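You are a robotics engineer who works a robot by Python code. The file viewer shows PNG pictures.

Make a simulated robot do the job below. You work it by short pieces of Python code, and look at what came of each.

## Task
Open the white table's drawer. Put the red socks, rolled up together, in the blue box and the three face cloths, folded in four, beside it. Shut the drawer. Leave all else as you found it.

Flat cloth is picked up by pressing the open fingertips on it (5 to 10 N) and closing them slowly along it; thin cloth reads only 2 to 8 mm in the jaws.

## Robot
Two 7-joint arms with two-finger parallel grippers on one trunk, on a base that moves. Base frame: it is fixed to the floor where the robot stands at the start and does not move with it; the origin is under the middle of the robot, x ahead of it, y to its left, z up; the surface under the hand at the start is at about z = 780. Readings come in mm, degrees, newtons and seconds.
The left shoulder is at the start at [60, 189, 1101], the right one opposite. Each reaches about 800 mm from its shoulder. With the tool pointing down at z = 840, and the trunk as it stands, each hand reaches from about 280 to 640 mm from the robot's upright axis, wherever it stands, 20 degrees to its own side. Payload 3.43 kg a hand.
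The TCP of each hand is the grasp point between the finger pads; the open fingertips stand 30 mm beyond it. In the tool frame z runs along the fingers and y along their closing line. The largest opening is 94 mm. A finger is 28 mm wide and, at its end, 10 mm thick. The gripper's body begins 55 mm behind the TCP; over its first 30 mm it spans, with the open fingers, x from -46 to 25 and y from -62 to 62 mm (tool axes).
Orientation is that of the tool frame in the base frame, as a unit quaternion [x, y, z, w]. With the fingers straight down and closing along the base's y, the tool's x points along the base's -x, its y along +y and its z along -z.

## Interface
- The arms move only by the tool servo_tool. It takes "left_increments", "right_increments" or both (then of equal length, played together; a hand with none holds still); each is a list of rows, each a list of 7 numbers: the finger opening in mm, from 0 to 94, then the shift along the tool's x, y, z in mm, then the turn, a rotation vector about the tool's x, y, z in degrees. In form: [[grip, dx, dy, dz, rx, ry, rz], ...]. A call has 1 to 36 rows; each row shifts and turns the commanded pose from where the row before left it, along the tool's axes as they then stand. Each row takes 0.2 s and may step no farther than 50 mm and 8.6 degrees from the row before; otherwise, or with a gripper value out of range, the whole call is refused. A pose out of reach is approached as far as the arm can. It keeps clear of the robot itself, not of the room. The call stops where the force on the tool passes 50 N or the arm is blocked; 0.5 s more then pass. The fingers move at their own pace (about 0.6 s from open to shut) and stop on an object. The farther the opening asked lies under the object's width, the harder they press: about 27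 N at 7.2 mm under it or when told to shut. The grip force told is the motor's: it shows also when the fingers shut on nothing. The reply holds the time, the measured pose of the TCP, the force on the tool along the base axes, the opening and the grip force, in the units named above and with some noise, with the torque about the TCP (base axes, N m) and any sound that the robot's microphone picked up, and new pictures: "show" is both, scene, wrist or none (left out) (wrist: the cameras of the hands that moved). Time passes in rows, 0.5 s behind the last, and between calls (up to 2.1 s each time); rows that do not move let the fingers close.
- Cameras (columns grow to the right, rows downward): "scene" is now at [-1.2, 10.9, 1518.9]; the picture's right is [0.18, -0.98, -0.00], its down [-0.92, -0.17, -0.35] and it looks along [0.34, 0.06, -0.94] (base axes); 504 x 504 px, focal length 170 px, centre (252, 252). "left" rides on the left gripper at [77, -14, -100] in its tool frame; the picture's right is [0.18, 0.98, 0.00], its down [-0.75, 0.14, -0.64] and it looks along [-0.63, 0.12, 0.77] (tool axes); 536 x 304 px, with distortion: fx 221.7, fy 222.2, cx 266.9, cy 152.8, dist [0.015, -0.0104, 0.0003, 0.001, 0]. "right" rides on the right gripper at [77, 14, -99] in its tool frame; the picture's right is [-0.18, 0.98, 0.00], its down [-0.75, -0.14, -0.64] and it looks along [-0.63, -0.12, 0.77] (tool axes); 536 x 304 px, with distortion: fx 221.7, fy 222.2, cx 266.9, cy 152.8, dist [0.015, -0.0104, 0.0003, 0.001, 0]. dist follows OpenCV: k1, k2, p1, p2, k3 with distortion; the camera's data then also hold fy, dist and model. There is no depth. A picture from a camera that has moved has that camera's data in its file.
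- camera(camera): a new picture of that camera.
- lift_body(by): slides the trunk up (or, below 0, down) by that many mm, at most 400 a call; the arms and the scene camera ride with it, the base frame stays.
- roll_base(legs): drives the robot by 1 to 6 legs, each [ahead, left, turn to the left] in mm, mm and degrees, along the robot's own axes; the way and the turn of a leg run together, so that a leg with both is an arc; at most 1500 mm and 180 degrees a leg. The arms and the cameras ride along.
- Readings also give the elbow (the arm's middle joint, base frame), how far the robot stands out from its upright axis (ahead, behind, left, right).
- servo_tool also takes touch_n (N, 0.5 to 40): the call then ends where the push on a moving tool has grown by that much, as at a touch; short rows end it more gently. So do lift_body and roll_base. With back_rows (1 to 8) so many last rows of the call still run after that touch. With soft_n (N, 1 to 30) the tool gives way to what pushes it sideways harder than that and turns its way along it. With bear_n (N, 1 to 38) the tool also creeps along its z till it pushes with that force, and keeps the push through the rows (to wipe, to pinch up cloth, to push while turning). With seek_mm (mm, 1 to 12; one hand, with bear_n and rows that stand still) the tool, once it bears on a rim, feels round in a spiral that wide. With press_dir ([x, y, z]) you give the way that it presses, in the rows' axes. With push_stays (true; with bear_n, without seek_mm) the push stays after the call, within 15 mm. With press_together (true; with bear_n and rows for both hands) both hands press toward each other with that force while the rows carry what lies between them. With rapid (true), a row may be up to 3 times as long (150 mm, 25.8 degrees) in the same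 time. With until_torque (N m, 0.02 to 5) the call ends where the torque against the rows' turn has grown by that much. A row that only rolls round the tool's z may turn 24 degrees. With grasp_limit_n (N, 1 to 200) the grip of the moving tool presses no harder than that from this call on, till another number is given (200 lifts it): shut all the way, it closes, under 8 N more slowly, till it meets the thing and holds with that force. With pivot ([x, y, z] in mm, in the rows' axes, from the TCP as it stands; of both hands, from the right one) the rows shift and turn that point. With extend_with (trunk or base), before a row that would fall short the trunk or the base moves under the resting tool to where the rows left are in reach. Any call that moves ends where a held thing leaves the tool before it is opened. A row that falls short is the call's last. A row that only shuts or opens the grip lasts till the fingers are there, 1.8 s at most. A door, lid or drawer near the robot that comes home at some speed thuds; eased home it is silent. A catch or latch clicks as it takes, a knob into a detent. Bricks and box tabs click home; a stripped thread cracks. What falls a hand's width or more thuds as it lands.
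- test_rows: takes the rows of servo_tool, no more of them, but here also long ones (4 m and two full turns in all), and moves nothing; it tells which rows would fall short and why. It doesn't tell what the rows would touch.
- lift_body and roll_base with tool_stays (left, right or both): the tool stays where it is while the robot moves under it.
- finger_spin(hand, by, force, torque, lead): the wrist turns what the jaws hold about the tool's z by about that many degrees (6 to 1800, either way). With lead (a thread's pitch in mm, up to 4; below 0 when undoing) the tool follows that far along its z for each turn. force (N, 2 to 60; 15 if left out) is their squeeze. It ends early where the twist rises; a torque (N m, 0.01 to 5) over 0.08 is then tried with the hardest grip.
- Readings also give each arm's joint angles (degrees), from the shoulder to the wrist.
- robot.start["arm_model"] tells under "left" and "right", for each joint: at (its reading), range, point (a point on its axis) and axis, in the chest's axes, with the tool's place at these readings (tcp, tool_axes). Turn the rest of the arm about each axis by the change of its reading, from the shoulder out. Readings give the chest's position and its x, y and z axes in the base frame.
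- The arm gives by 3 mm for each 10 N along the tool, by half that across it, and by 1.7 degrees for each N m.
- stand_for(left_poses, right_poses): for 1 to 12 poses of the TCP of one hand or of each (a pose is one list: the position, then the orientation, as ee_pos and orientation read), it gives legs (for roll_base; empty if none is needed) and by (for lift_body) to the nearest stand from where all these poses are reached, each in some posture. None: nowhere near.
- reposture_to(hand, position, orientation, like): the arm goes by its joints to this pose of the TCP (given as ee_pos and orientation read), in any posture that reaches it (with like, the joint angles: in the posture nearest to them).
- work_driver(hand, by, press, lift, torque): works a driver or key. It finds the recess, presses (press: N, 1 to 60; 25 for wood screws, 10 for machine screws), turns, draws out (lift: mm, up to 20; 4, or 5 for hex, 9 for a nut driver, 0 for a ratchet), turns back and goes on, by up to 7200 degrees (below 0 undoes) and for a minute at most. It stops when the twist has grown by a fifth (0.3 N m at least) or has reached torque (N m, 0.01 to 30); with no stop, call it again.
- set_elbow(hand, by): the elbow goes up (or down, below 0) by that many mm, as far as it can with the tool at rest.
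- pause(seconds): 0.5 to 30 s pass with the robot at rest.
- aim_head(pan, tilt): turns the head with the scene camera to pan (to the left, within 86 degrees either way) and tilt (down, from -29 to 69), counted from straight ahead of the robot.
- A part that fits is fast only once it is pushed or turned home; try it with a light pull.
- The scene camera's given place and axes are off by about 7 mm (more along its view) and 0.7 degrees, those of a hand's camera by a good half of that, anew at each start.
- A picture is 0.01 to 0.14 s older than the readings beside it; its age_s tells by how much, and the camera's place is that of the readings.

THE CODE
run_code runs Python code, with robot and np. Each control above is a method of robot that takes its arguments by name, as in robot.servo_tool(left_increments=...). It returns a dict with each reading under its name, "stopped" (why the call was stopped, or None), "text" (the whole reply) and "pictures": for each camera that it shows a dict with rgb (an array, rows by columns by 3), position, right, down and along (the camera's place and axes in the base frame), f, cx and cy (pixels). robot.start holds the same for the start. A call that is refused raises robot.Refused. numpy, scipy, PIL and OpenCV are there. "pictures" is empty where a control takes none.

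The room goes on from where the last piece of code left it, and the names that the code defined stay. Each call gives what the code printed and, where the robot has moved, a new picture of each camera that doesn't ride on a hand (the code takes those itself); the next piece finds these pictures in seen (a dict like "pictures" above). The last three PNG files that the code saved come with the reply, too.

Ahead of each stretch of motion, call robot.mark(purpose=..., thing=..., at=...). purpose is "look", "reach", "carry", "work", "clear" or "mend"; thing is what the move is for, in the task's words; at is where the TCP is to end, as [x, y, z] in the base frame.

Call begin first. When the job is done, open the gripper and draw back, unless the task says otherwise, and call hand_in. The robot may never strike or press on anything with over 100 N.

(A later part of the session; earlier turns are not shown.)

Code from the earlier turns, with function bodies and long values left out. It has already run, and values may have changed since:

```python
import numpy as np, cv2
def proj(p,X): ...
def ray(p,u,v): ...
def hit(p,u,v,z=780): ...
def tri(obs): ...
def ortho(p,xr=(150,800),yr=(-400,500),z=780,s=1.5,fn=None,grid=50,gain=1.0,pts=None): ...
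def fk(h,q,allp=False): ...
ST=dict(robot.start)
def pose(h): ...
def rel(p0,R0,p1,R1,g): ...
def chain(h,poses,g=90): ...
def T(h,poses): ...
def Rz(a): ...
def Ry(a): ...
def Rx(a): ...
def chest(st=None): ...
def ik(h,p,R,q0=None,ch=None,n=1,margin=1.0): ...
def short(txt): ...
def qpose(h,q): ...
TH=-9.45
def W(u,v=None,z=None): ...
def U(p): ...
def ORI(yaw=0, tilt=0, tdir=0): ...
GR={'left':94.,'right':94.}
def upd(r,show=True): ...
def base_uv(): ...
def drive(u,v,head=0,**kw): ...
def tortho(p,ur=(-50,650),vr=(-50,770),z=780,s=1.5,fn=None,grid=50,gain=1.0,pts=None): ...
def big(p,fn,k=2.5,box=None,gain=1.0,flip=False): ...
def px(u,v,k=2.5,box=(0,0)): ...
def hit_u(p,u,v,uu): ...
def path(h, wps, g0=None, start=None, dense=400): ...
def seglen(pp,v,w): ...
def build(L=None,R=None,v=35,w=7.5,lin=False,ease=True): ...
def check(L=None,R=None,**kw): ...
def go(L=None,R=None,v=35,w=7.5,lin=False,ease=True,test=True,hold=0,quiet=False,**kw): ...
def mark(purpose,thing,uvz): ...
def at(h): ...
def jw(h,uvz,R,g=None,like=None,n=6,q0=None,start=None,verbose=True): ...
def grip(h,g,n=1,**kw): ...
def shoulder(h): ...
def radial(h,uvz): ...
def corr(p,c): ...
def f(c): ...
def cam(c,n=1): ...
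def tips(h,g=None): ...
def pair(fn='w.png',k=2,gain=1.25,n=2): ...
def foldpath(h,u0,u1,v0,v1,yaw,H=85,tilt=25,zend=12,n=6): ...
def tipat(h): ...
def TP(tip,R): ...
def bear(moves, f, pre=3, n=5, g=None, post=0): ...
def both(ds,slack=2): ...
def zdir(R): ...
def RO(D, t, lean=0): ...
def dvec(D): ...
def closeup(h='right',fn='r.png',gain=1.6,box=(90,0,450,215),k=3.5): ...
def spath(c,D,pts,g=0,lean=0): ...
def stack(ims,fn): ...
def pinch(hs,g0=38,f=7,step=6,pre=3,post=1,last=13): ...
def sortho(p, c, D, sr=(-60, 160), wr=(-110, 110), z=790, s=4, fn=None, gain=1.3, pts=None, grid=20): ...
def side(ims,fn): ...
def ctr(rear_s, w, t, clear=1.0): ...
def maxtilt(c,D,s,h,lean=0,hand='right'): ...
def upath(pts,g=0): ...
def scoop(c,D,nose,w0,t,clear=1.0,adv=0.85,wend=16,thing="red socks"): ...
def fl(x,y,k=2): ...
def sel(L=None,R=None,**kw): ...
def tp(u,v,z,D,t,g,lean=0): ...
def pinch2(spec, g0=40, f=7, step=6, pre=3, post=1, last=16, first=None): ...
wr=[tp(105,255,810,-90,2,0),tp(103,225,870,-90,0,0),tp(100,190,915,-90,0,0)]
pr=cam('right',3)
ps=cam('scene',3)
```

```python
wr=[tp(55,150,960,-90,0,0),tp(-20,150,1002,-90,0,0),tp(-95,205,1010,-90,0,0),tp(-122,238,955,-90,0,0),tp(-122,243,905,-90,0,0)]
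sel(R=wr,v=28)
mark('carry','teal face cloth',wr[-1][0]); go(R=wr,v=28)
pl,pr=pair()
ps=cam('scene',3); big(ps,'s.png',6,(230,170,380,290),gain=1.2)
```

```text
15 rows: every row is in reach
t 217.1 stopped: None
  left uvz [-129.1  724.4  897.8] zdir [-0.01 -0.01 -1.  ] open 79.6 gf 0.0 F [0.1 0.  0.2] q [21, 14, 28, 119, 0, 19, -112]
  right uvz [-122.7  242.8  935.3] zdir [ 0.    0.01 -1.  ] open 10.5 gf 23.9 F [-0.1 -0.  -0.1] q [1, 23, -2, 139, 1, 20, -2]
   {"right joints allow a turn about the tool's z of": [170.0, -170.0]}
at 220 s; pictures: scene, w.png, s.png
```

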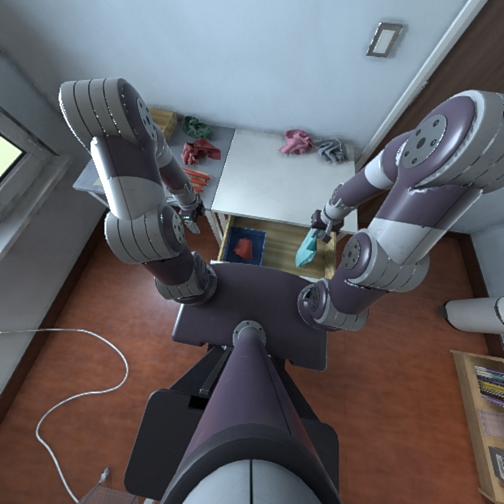

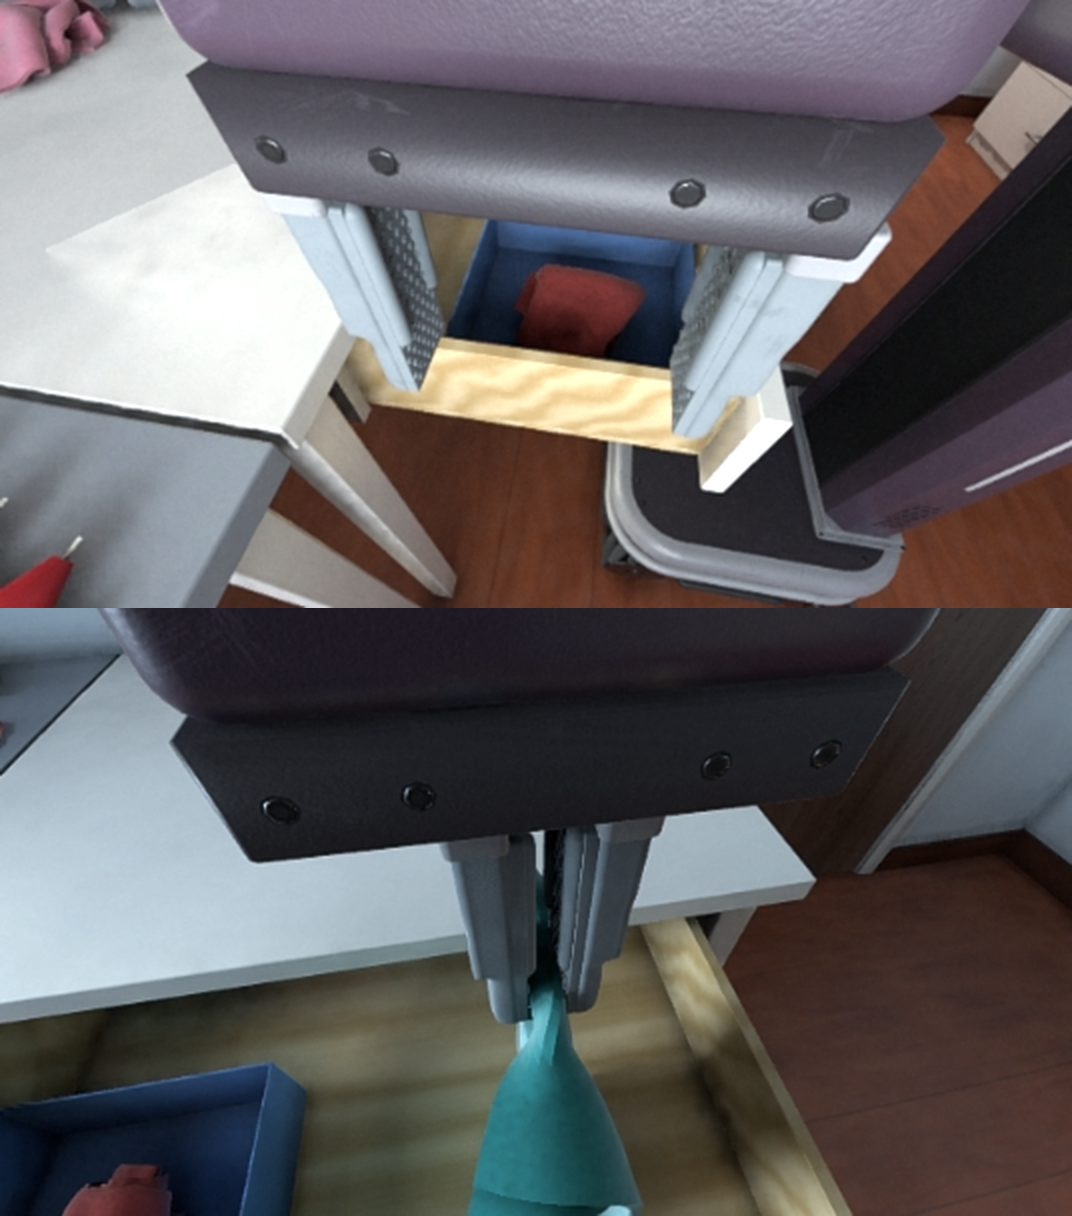

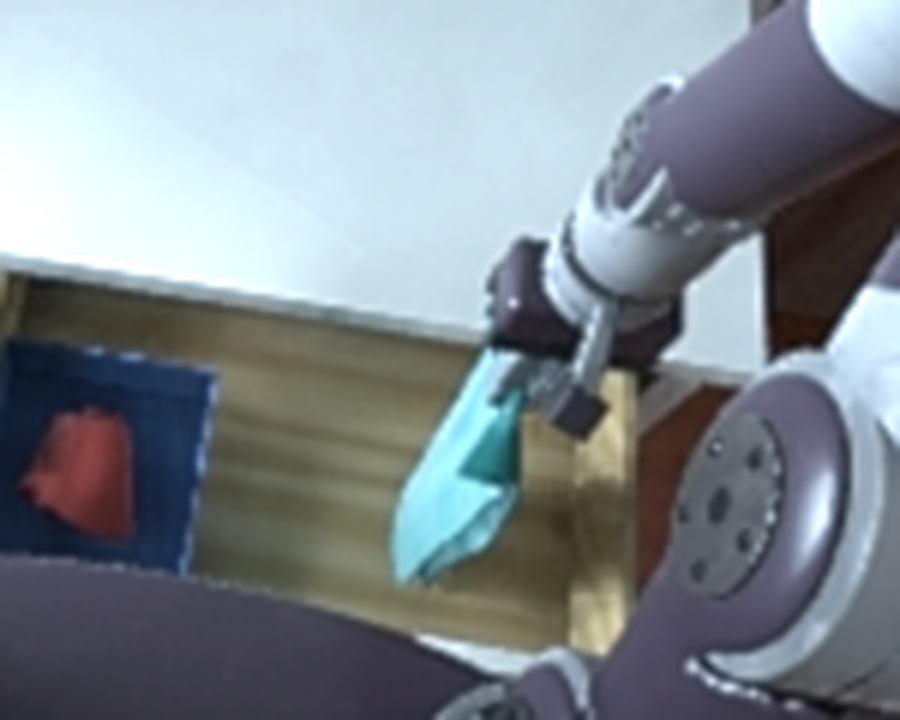

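```python
wr=[tp(-122,258,885,-90,4,0),tp(-122,295,855,-90,8,0),tp(-122,345,815,-90,8,0),tp(-122,392,778,-90,4,0)]
mark('work','teal face cloth',wr[-1][0]); go(R=wr,v=20)
pr=cam('right',3); big(pr,'r.png',2.5,gain=1.5,flip=True)
ps=cam('scene',3); big(ps,'s.png',6,(230,170,380,290),gain=1.2)
tortho(pr,(-240,20),(180,460),646,4,'o.png',grid=20,gain=1.5)
```

```text
t 222.5 stopped: None
  left uvz [-128.7  724.8  897.5] zdir [-0.01 -0.01 -1.  ] open 79.6 gf 0.1 F [-0.   0.2  0. ] q [21, 14, 28, 119, 0, 19, -112]
  right uvz [-120.8  394.2  808.3] zdir [-0.   -0.07 -1.  ] open 10.5 gf 23.5 F [ 0.1 -0.1  0. ] q [-30, 45, 8, 121, -25, 9, 55]
   {"right joints allow a turn about the tool's z of": [130.0, -230.0]}
at 223 s; pictures: scene, r.png, s.png, o.png
```

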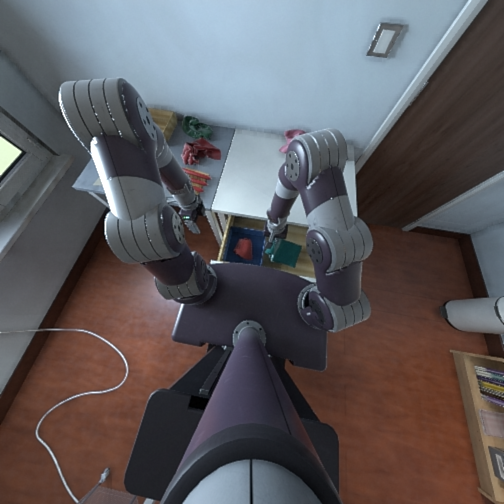

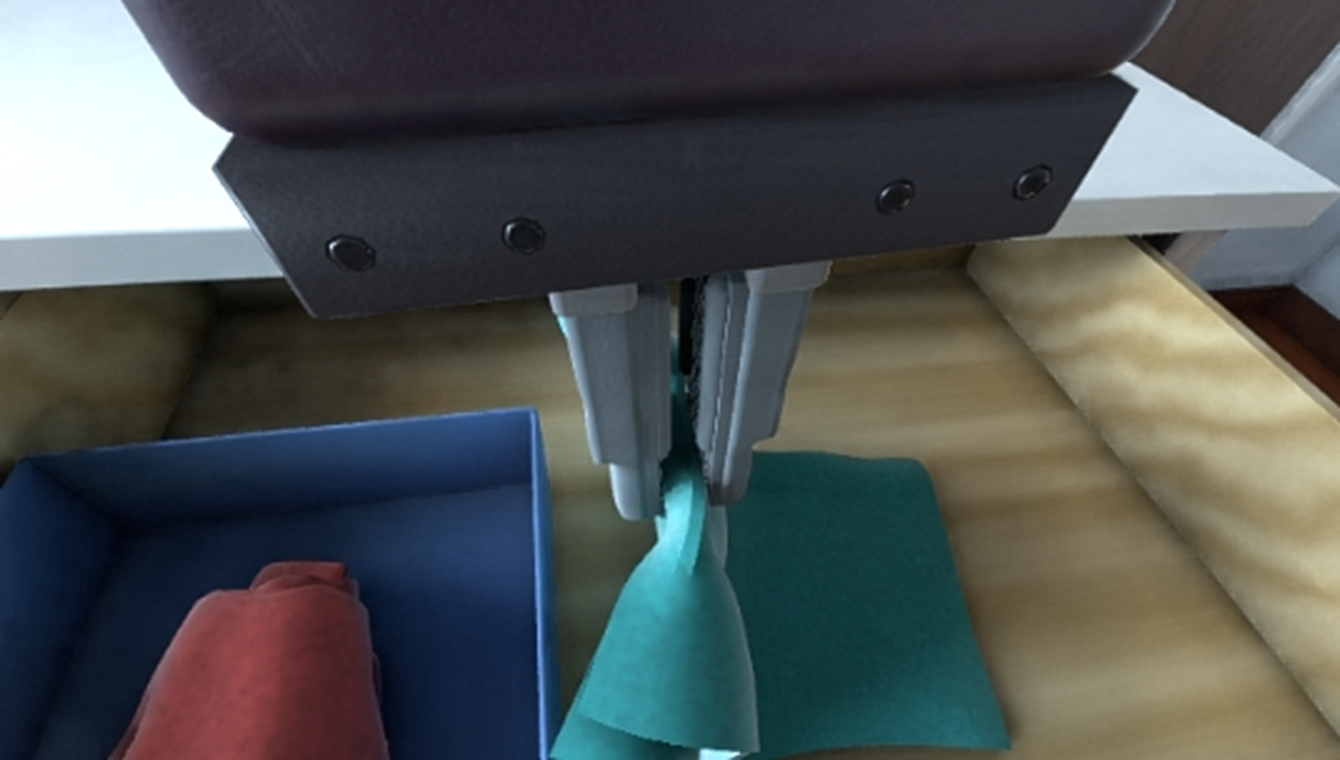

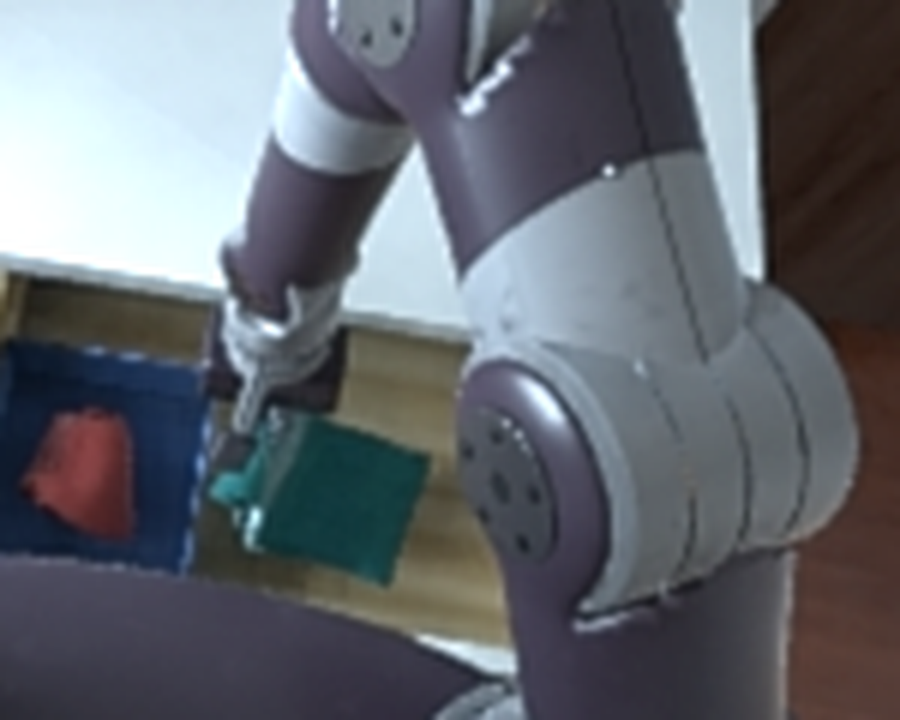

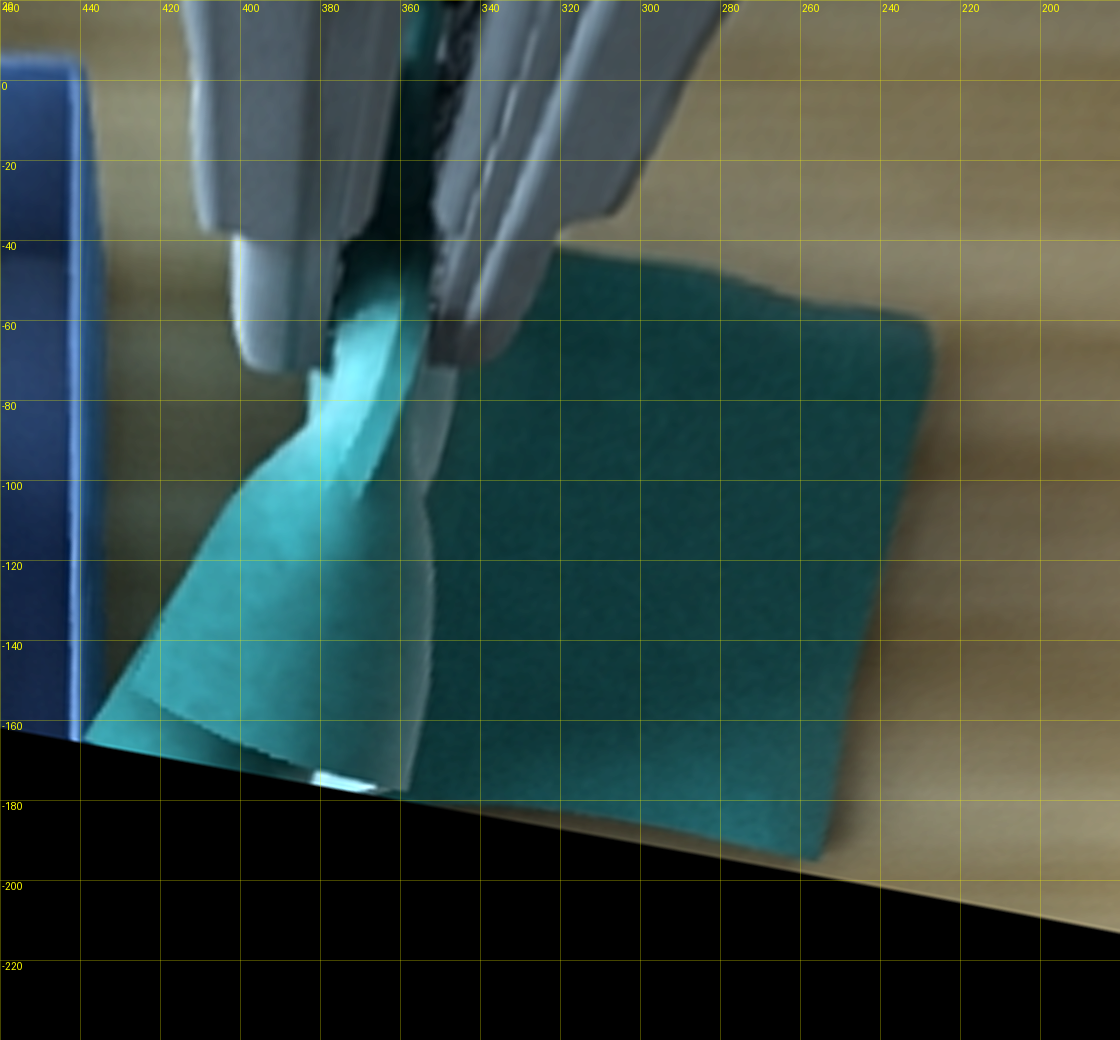

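```python
def fold2(E,D,zf,pts,g=0):
    # E: middle of the lower end's edge, D: direction from the fold to that end; pts (s from the end, h over zf, tilt[,grip])
    return [tp(*(np.array(E[:2])-dvec(D)[:2]*q[0]),zf+q[1],D,q[2],q[3] if len(q)>3 else g) for q in pts]
E=(-128,241); D=-101; ZF=643
wr=fold2(E,D,ZF,[(138,106,-2),(102,86,-12),(66,55,-21),(49,28,-25),(45,17,-25)])
sel(R=wr,v=18)
mark('work','teal face cloth',wr[-1][0]); go(R=wr,v=18)
pr=cam('right',3); big(pr,'r.png',2.5,gain=1.5,flip=True)
ps=cam('scene',3); big(ps,'s.png',6,(230,170,380,290),gain=1.2)
tortho(pr,(-240,20),(180,460),650,4,'o.png',grid=20,gain=1.5)
```

```text
12 rows: every row is in reach
t 225.4 stopped: None
  left uvz [-128.8  724.2  897.9] zdir [-0.01 -0.01 -1.  ] open 79.6 gf 0.0 F [-0.1 -0.2  0.4] q [21, 16, 24, 122, 0, 19, -112]
  right uvz [-122.5  272.4  687.6] zdir [ 0.08  0.42 -0.91] open 10.9 gf 24.6 F [-0.  -0.3  1. ] q [13, 29, 85, 60, 76, 26, -77]
   {"right joints allow a turn about the tool's z of": [300.0, -100.0]}
at 225 s; pictures: scene, r.png, s.png, o.png
```

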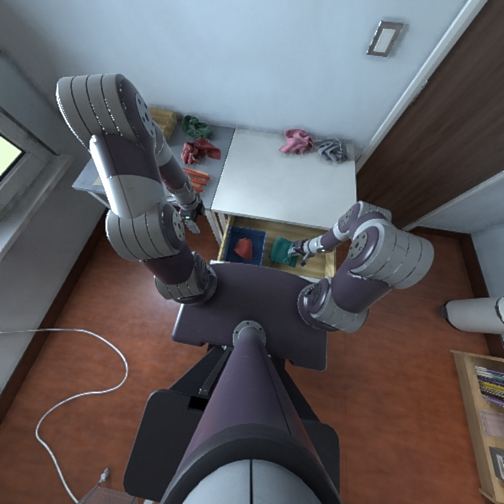

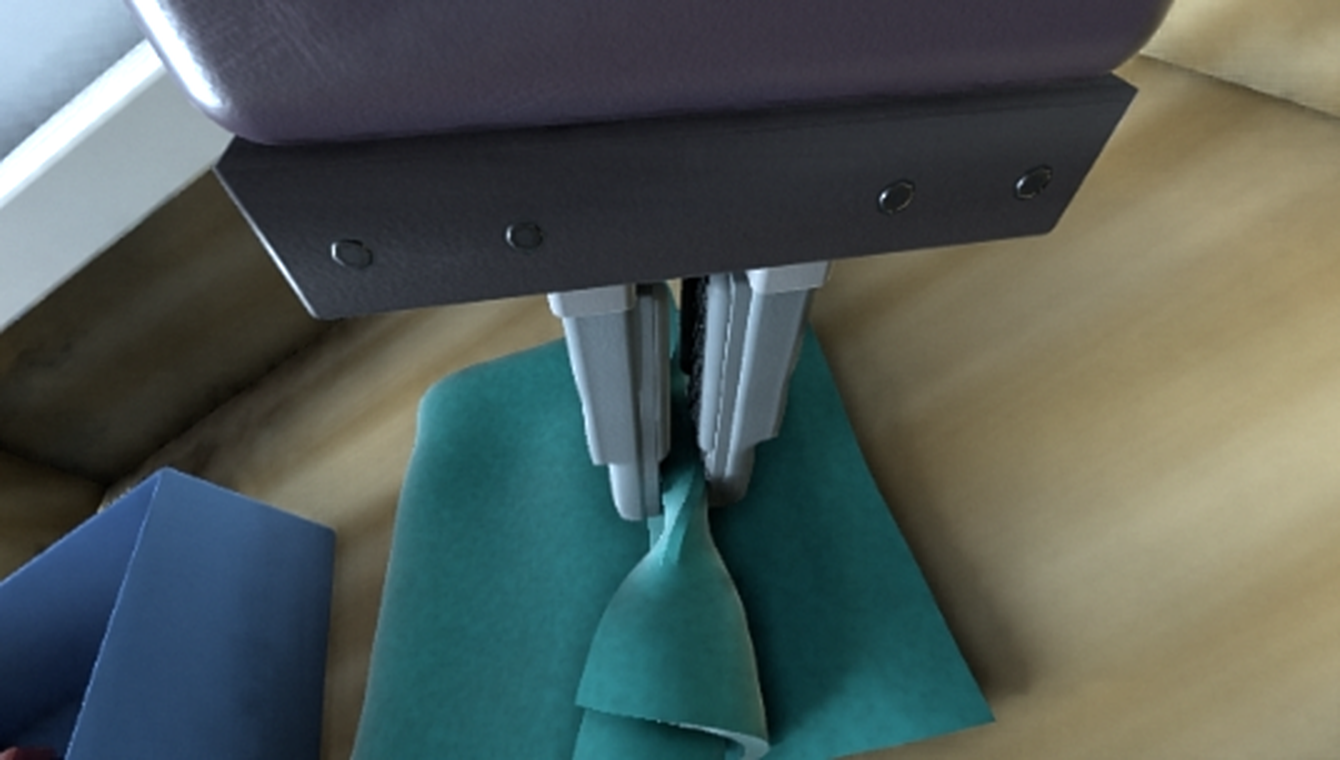

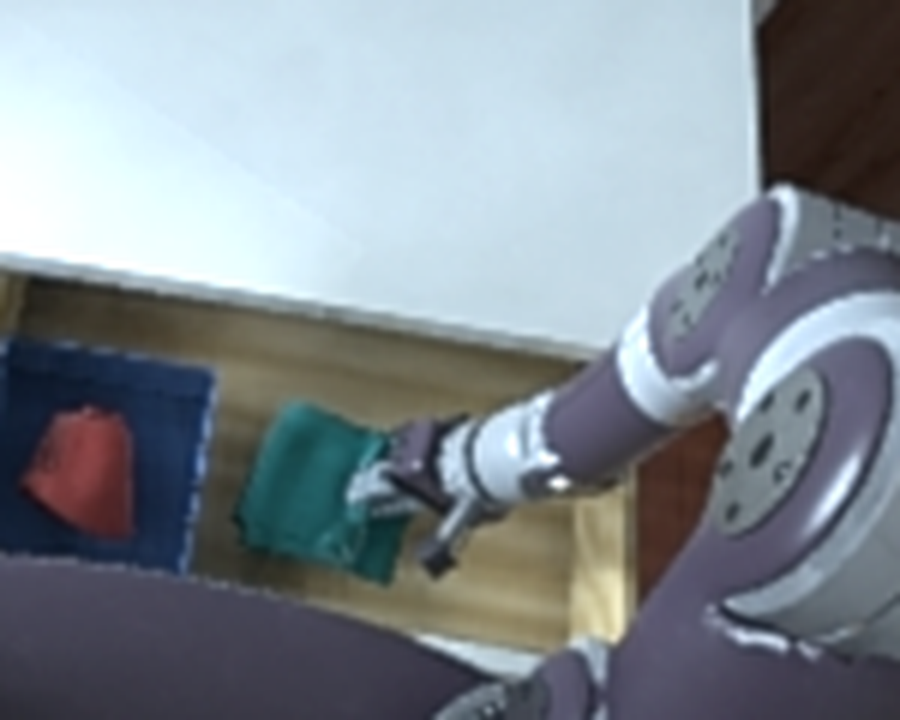

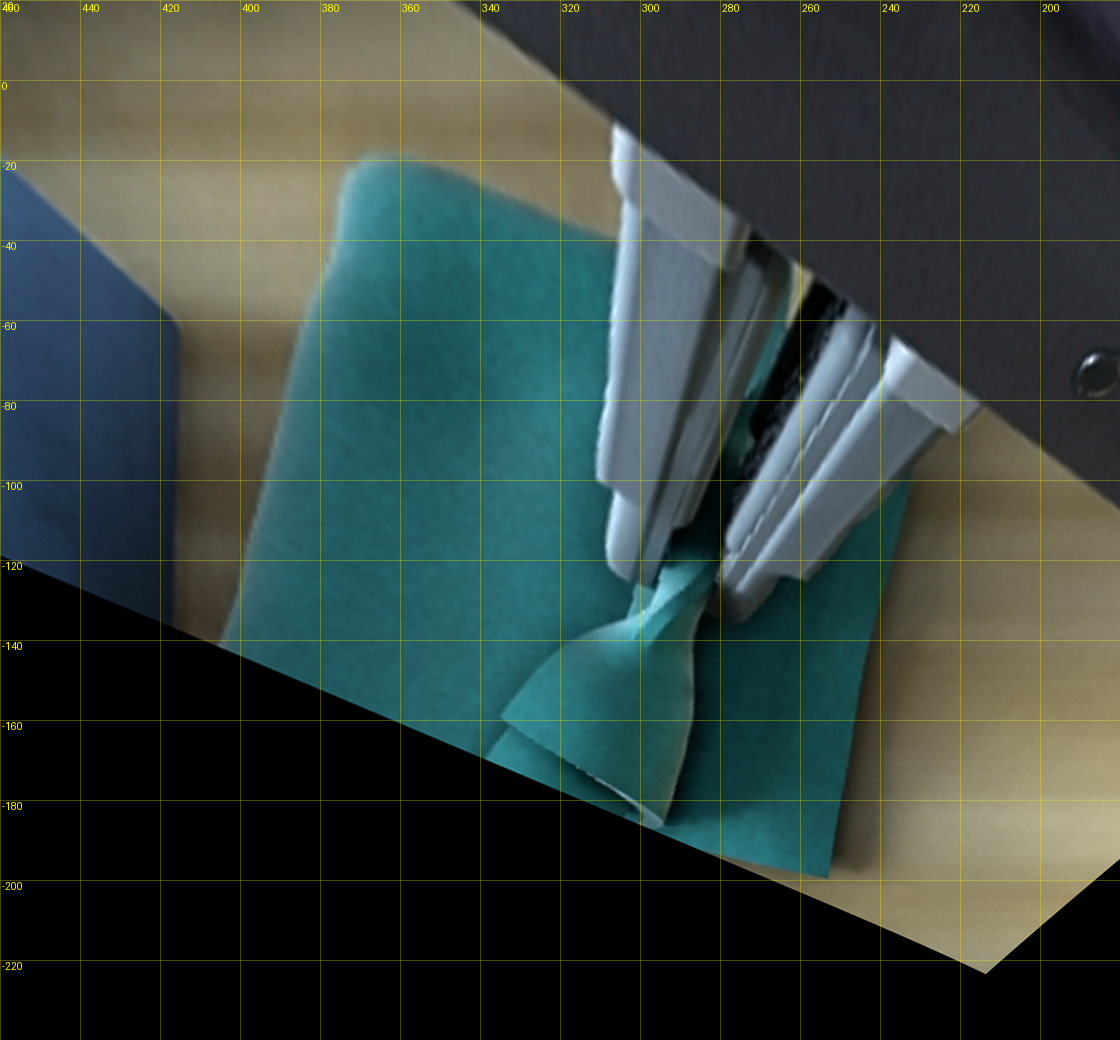

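```python
wr=fold2(E,D,ZF,[(36,23,-24,32),(26,30,-22,54),(22,45,-18,58),(24,85,-10,58)])
mark('clear','teal face cloth',wr[-1][0]); go(R=wr,v=11,hold=1)
pr=cam('right',3); big(pr,'r.png',2.5,gain=1.5,flip=True)
ps=cam('scene',3); big(ps,'s.png',6,(230,170,380,290),gain=1.2)
```

```text
t 227.8 stopped: None
  left uvz [-128.8  724.2  897.9] zdir [-0.01 -0.01 -1.  ] open 79.6 gf 0.0 F [ 0.1 -0.2  0.2] q [21, 16, 24, 122, 0, 19, -112]
  right uvz [-124.5  259.4  757.1] zdir [ 0.04  0.17 -0.98] open 57.8 gf 0.0 F [-0.1 -0.  -0.6] q [5, 17, 69, 88, 66, 11, -59]
   {"right joints allow a turn about the tool's z of": [310.0, -150.0]}
at 228 s; pictures: scene, r.png, s.png
```

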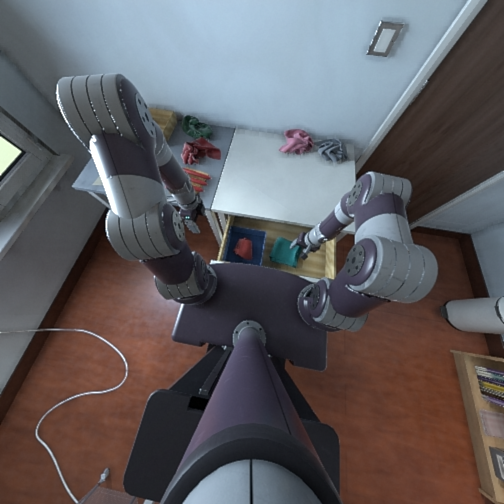

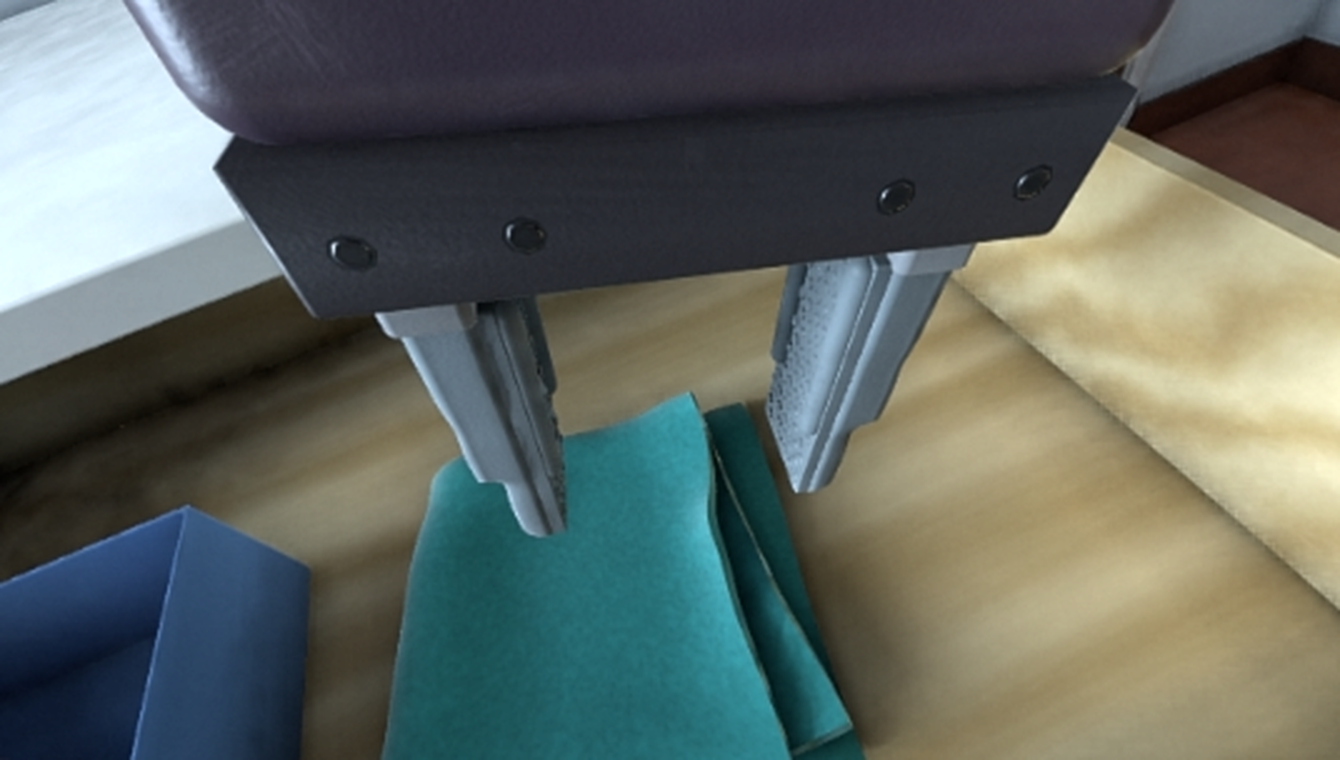

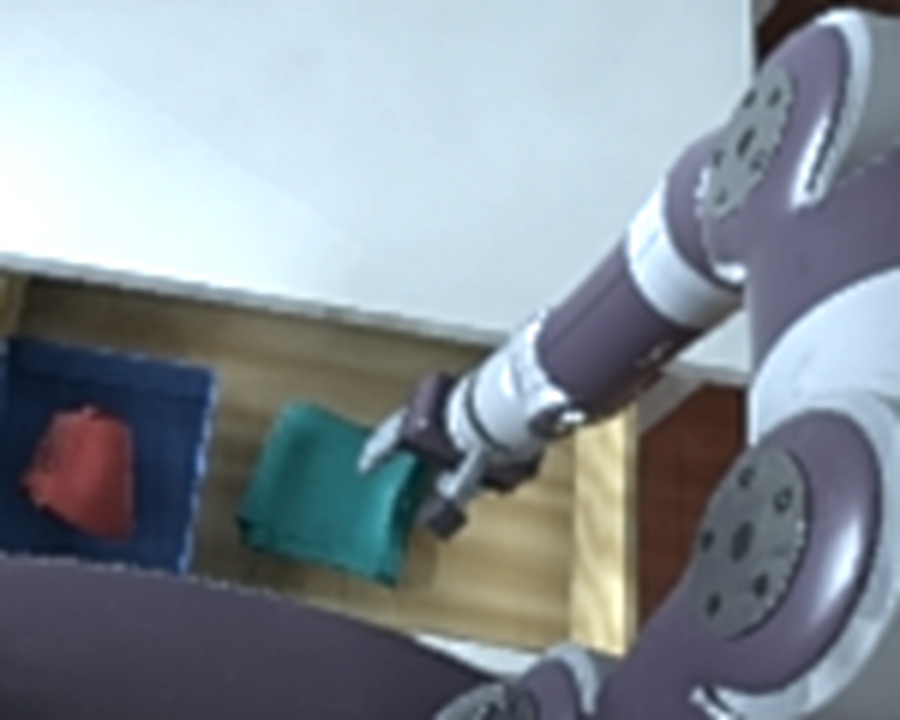

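```python
RR=ORI(60,15,0); RL=ORI(-90,22,0)
wr=[(np.array([-115,255,830.]),RO(-90,0),50),(np.array([-60,235,900.]),ORI(25,5,0),45),(np.array([20,215,930.]),RR,45)]
wl=[(np.array([-95,700,915.]),ORI(-91,3,0),70),(np.array([-40,650,930.]),ORI(-90,12,0),55),(np.array([30,600,935.]),RL,45)]
sel(L=wl,R=wr)
mark('reach','pink face cloth',wr[0][0]); go(R=wr[:1],v=30,quiet=True)
pr=cam('right',3); big(pr,'r.png',2.5,gain=1.5,flip=True)
tortho(pr,(-240,20),(180,460),655,4,'o.png',grid=20,gain=1.5)
pl=cam('left',2); big(pl,'l.png',2.5,gain=1.8,flip=True)
```

```text
12 rows: every row is in reach
at 230 s; pictures: scene, r.png, o.png, l.png
```

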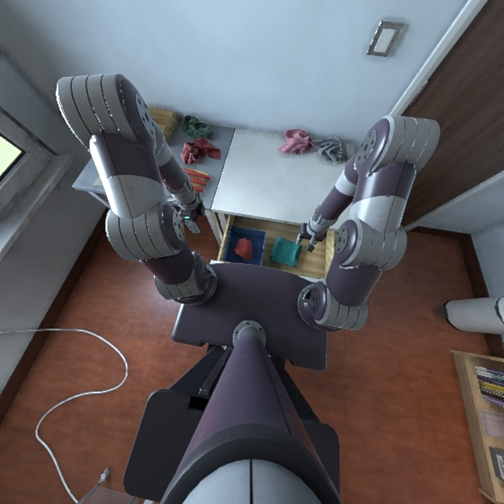

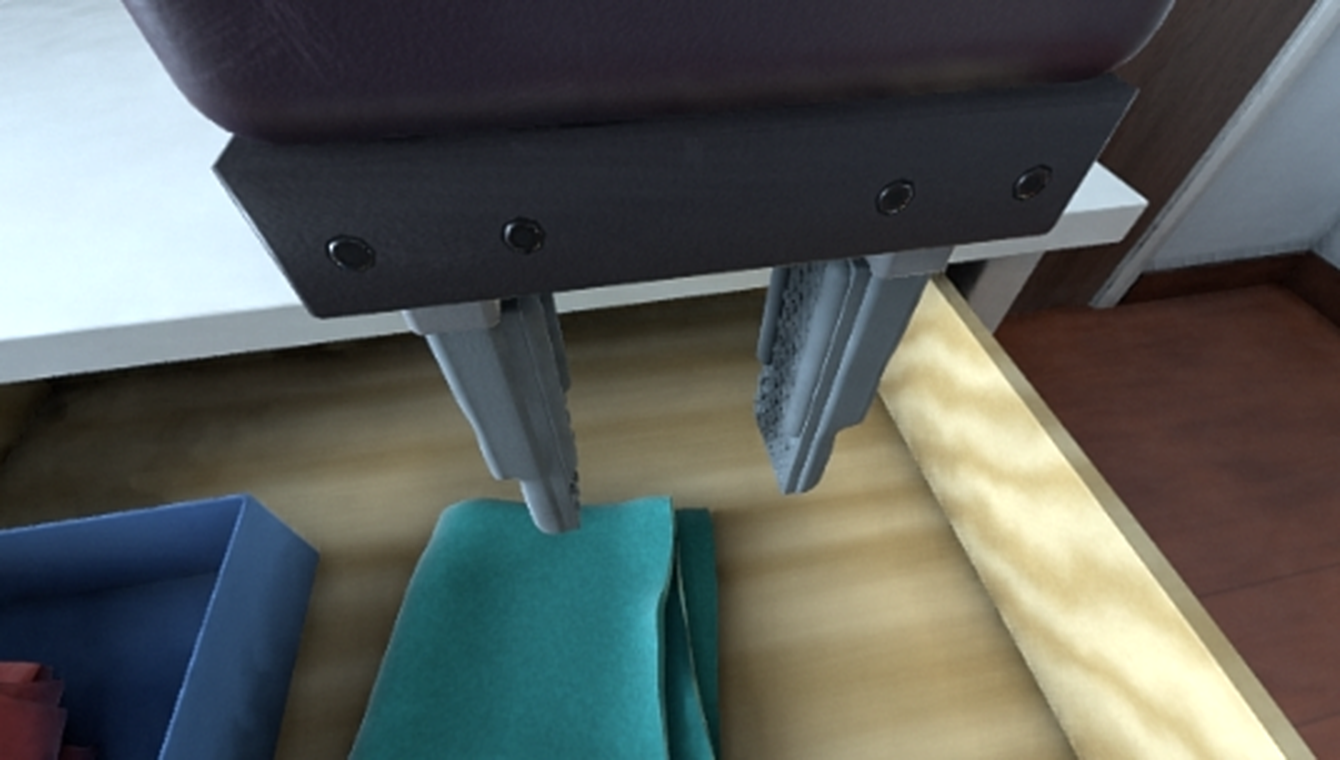

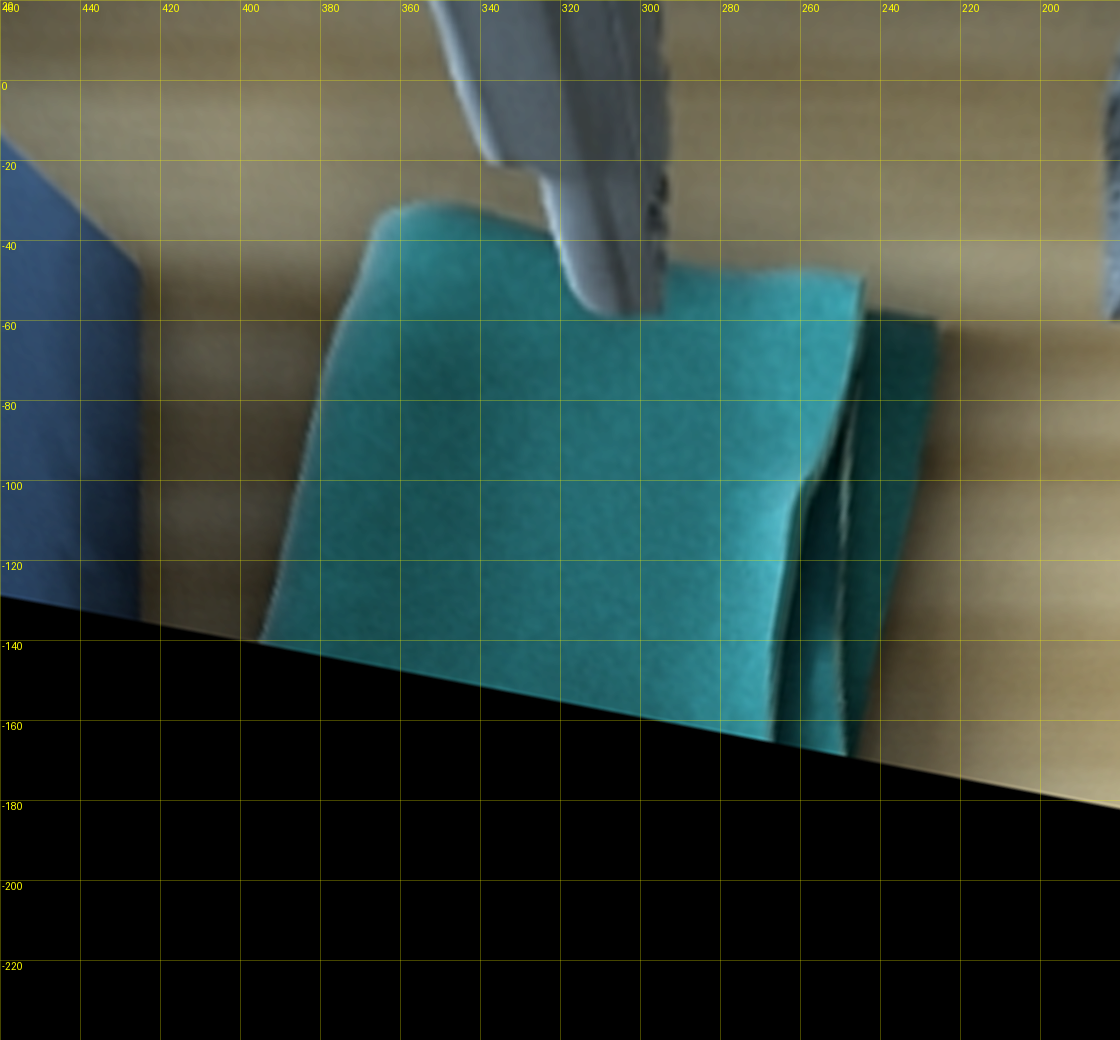

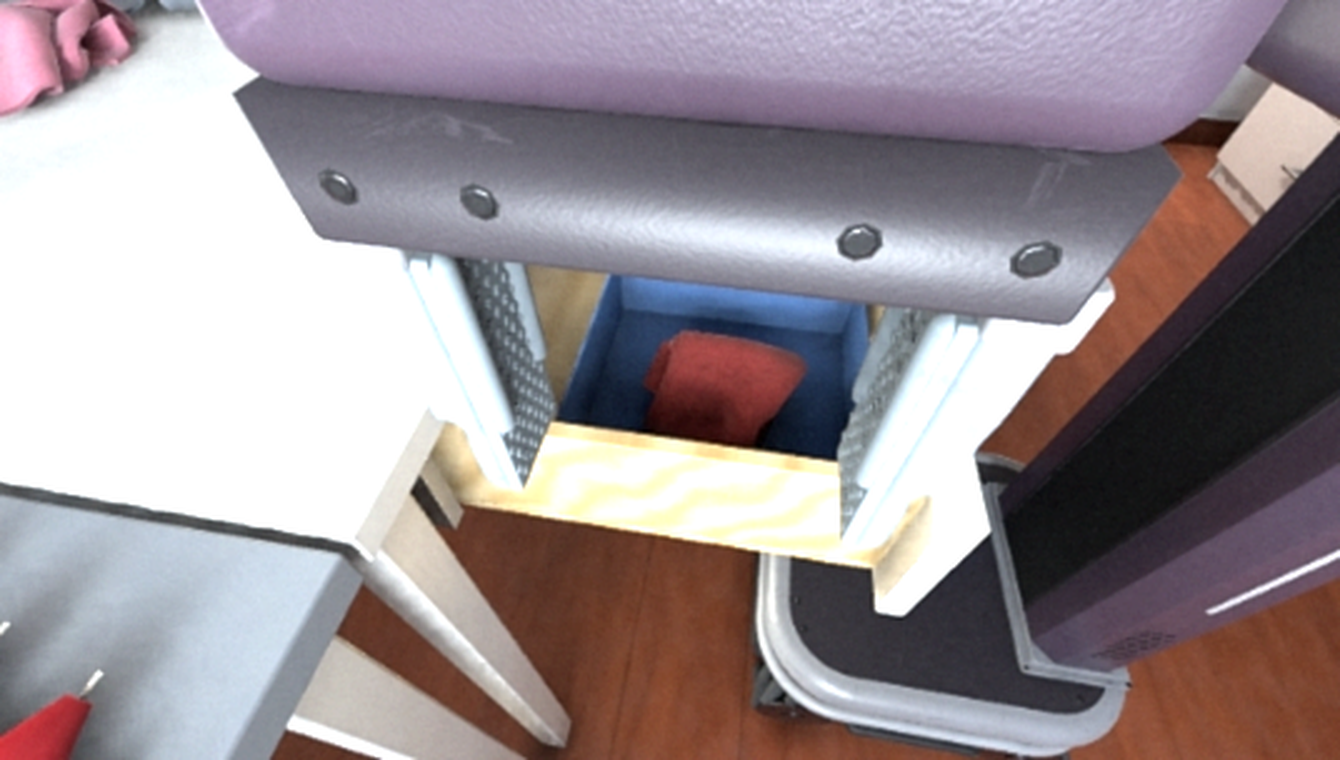

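```python
def chest_at(u,v,z=None,head=0):
    cp,cR=chest(); x,y,a=ST['robot x, y, heading']
    loc=Rz(-a).apply(cp-np.array([x,y,0])); Rn=Rz(head+TH)
    p=W(u,v,0)+Rn.apply(loc)
    if z is not None: p[2]=z
    return p,Rz(head+TH-a).as_matrix()@cR
print(chest()[0],U(chest()[0]),shoulder('right'))
for z in (1100,1050,1000):
    ch=chest_at(-325,300,z)
    for t in (25,30,35,40,45,50):
        R=ORI(90,t,0); best=None
        for u in range(380,560,10):
            e,q=ik('right',W(TP([u,120,782],R)),R,q0=[0,80,0,30,0,40,-80],ch=ch,margin=2)
            if e<0.8: best=(u,np.round(q).astype(int).tolist())
            else: break
        print(z,t,best)
```

```text
[-136.7  224.3 1097.6] [-459.48366104  435.77258432 1097.6       ] [-401.41869247  246.59869824 1097.98638   ]
1100 25 (420, [-1, 100, -12, 20, -1, 47, -89])
1100 30 (430, [-1, 89, 0, 26, -1, 35, -88])
1100 35 (450, [-1, 98, -7, 21, -1, 33, -88])
1100 40 (460, [-1, 93, 0, 23, -2, 24, -88])
1100 45 (470, [-1, 92, 3, 23, -2, 17, -87])
1100 50 (480, [-1, 94, 3, 22, -4, 11, -86])
1050 25 (420, [-1, 83, -1, 29, -1, 45, -89])
1050 30 (440, [-1, 87, -3, 25, -1, 41, -89])
1050 35 (460, [-1, 97, -12, 20, -1, 40, -89])
1050 40 (470, [-1, 88, -1, 24, -1, 29, -88])
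1050 45 (480, [-1, 86, 3, 25, -2, 21, -88])
1050 50 (490, [-1, 87, 5, 25, -3, 14, -86])
1000 25 (420, [-1, 77, -1, 32, -1, 48, -89])
1000 30 (440, [-1, 79, -1, 30, -1, 43, -89])
1000 35 (460, [-1, 83, -3, 26, -1, 39, -89])
1000 40 (480, [-1, 94, -12, 20, -1, 39, -89])
1000 45 (490, [-1, 86, -2, 24, -1, 28, -88])
1000 50 (500, [-1, 84, 2, 25, -2, 20, -87])
at 230 s; pictures: none, as the robot has not moved
```

```python
RR=ORI(90,20,0); RL=ORI(-90,20,0)
wr=[(np.array([-50,245,895.]),ORI(35,6,0),45),(np.array([55,240,935.]),RR,45)]
wl=[(np.array([-55,680,925.]),ORI(-90,8,0),60),(np.array([65,650,935.]),RL,45)]
sel(L=wl,R=wr)
mark('reach','pink face cloth',W(0,0,0)*0+np.array([190,510,935])); go(L=wl,R=wr,v=35,quiet=True)
drive(-328,300,0)
print(at('left'),at('right'))
ps=cam('scene',4); big(ps,'s.png',2)
pl,pr=pair()
```

```text
14 rows: every row is in reach
t 235.4 stopped: None
  left uvz [200.6 508.3 933.5] zdir [ 0.34  0.   -0.94] open 44.2 gf 0.0 F [-1.1  0.4  0. ] q [4, 27, 18, 100, 4, 16, -98]
  right uvz [189.5 101.1 932.3] zdir [ 0.34 -0.   -0.94] open 44.9 gf 0.1 F [-0.3 -0.7 -0.3] q [0, 38, -5, 115, 0, 12, -91]
base [-328.6  302.2   -0.4] stands [560.0, 260.0, 320.0, 300.0] chest z 1097.7
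[200.56101243 508.32786693 933.5       ] [189.47513616 101.08107032 932.3       ]
at 235 s; pictures: scene, s.png, w.png
```

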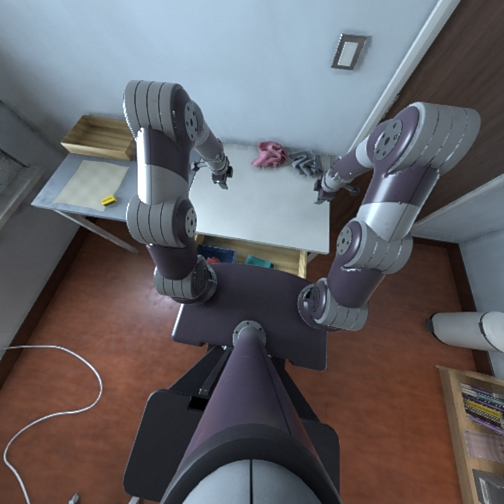

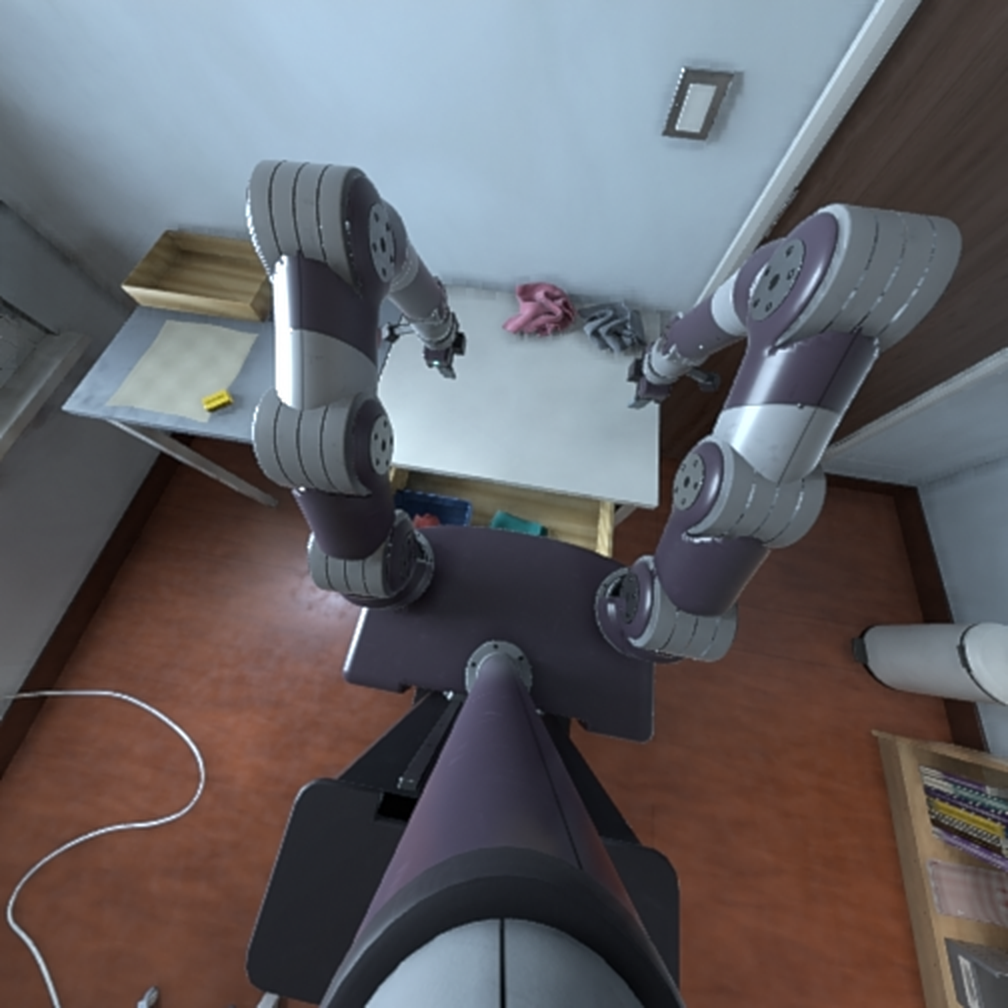

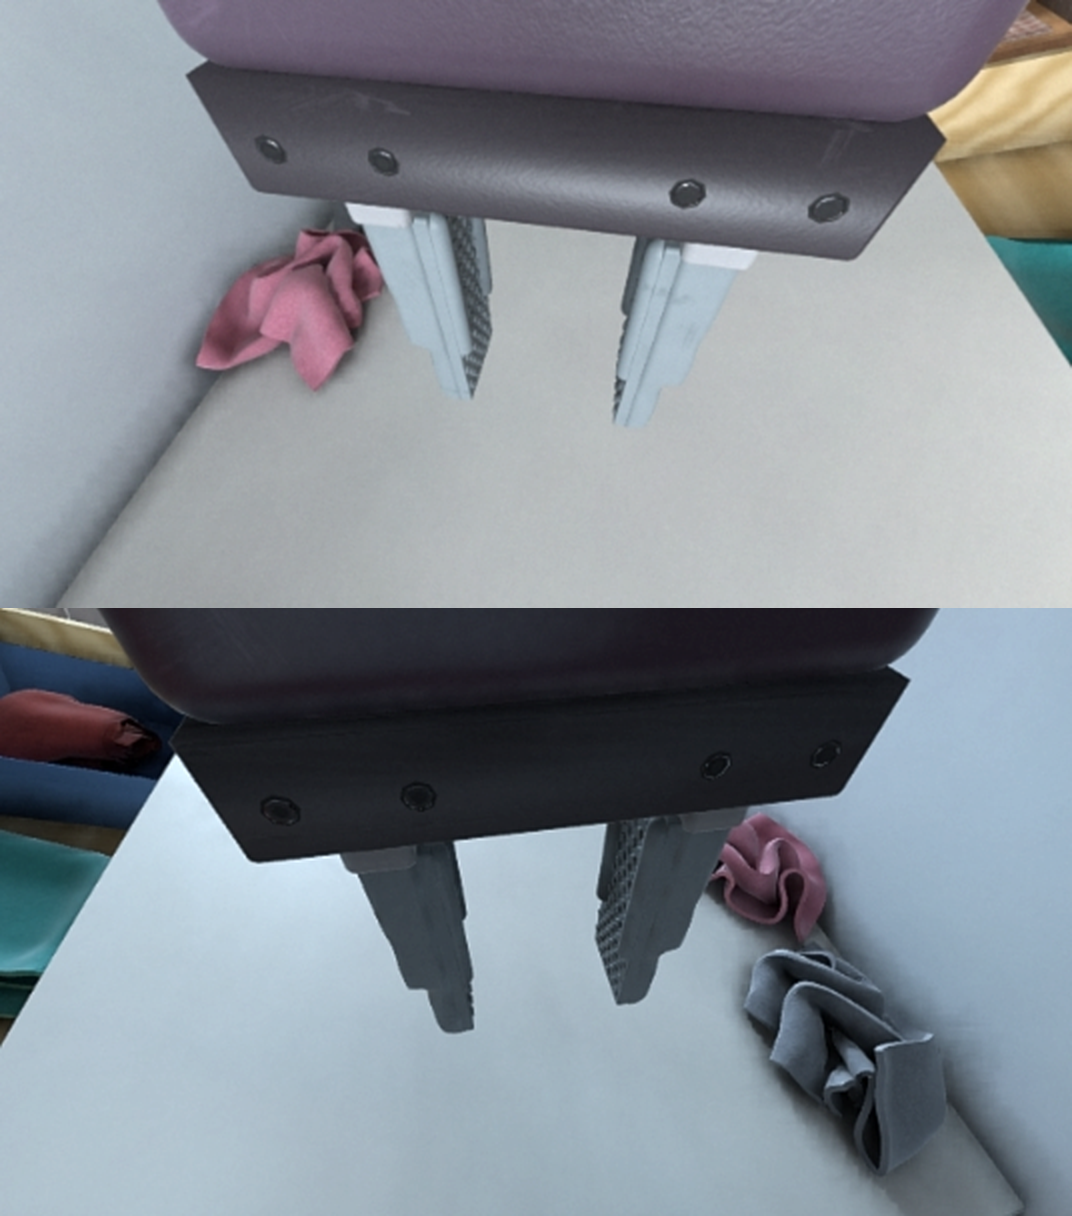

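```python
pl0=cam('left',4); pr0=cam('right',4); ps0=ps
RL=ORI(-90,36,0)
wl=[(TP([405,455,850],RL),RL,45)]
sel(L=wl)
mark('reach','pink face cloth',wl[-1][0]); go(L=wl,v=35)
pl=cam('left',4); big(pl,'l.png',2.5,gain=1.2,flip=True)
a=big(pl0,'_a.jpg',7,(330,90,450,210),gain=1.2,flip=True); b=big(ps0,'_b.jpg',14,(240,125,300,185),gain=1.2); side([a,b],'z.png')
tortho(pl,(380,620),(220,520),790,4,'o.png',grid=20,gain=1.2)
```

```text
7 rows: every row is in reach
t 237.3 stopped: None
  left uvz [386.5 455.  875.3] zdir [ 0.59 -0.   -0.81] open 44.2 gf 0.0 F [-1.3  0.6 -0.6] q [-3, 62, 9, 59, -8, 14, -80]
  right uvz [188.6 101.5 933.5] zdir [ 0.34 -0.   -0.94] open 44.9 gf 0.0 F [ 0.1 -0.1 -0.4] q [0, 38, -5, 115, 0, 12, -91]
   {"left joints allow a turn about the tool's z of": [90.0, -250.0]}
at 237 s; pictures: scene, l.png, z.png, o.png
```

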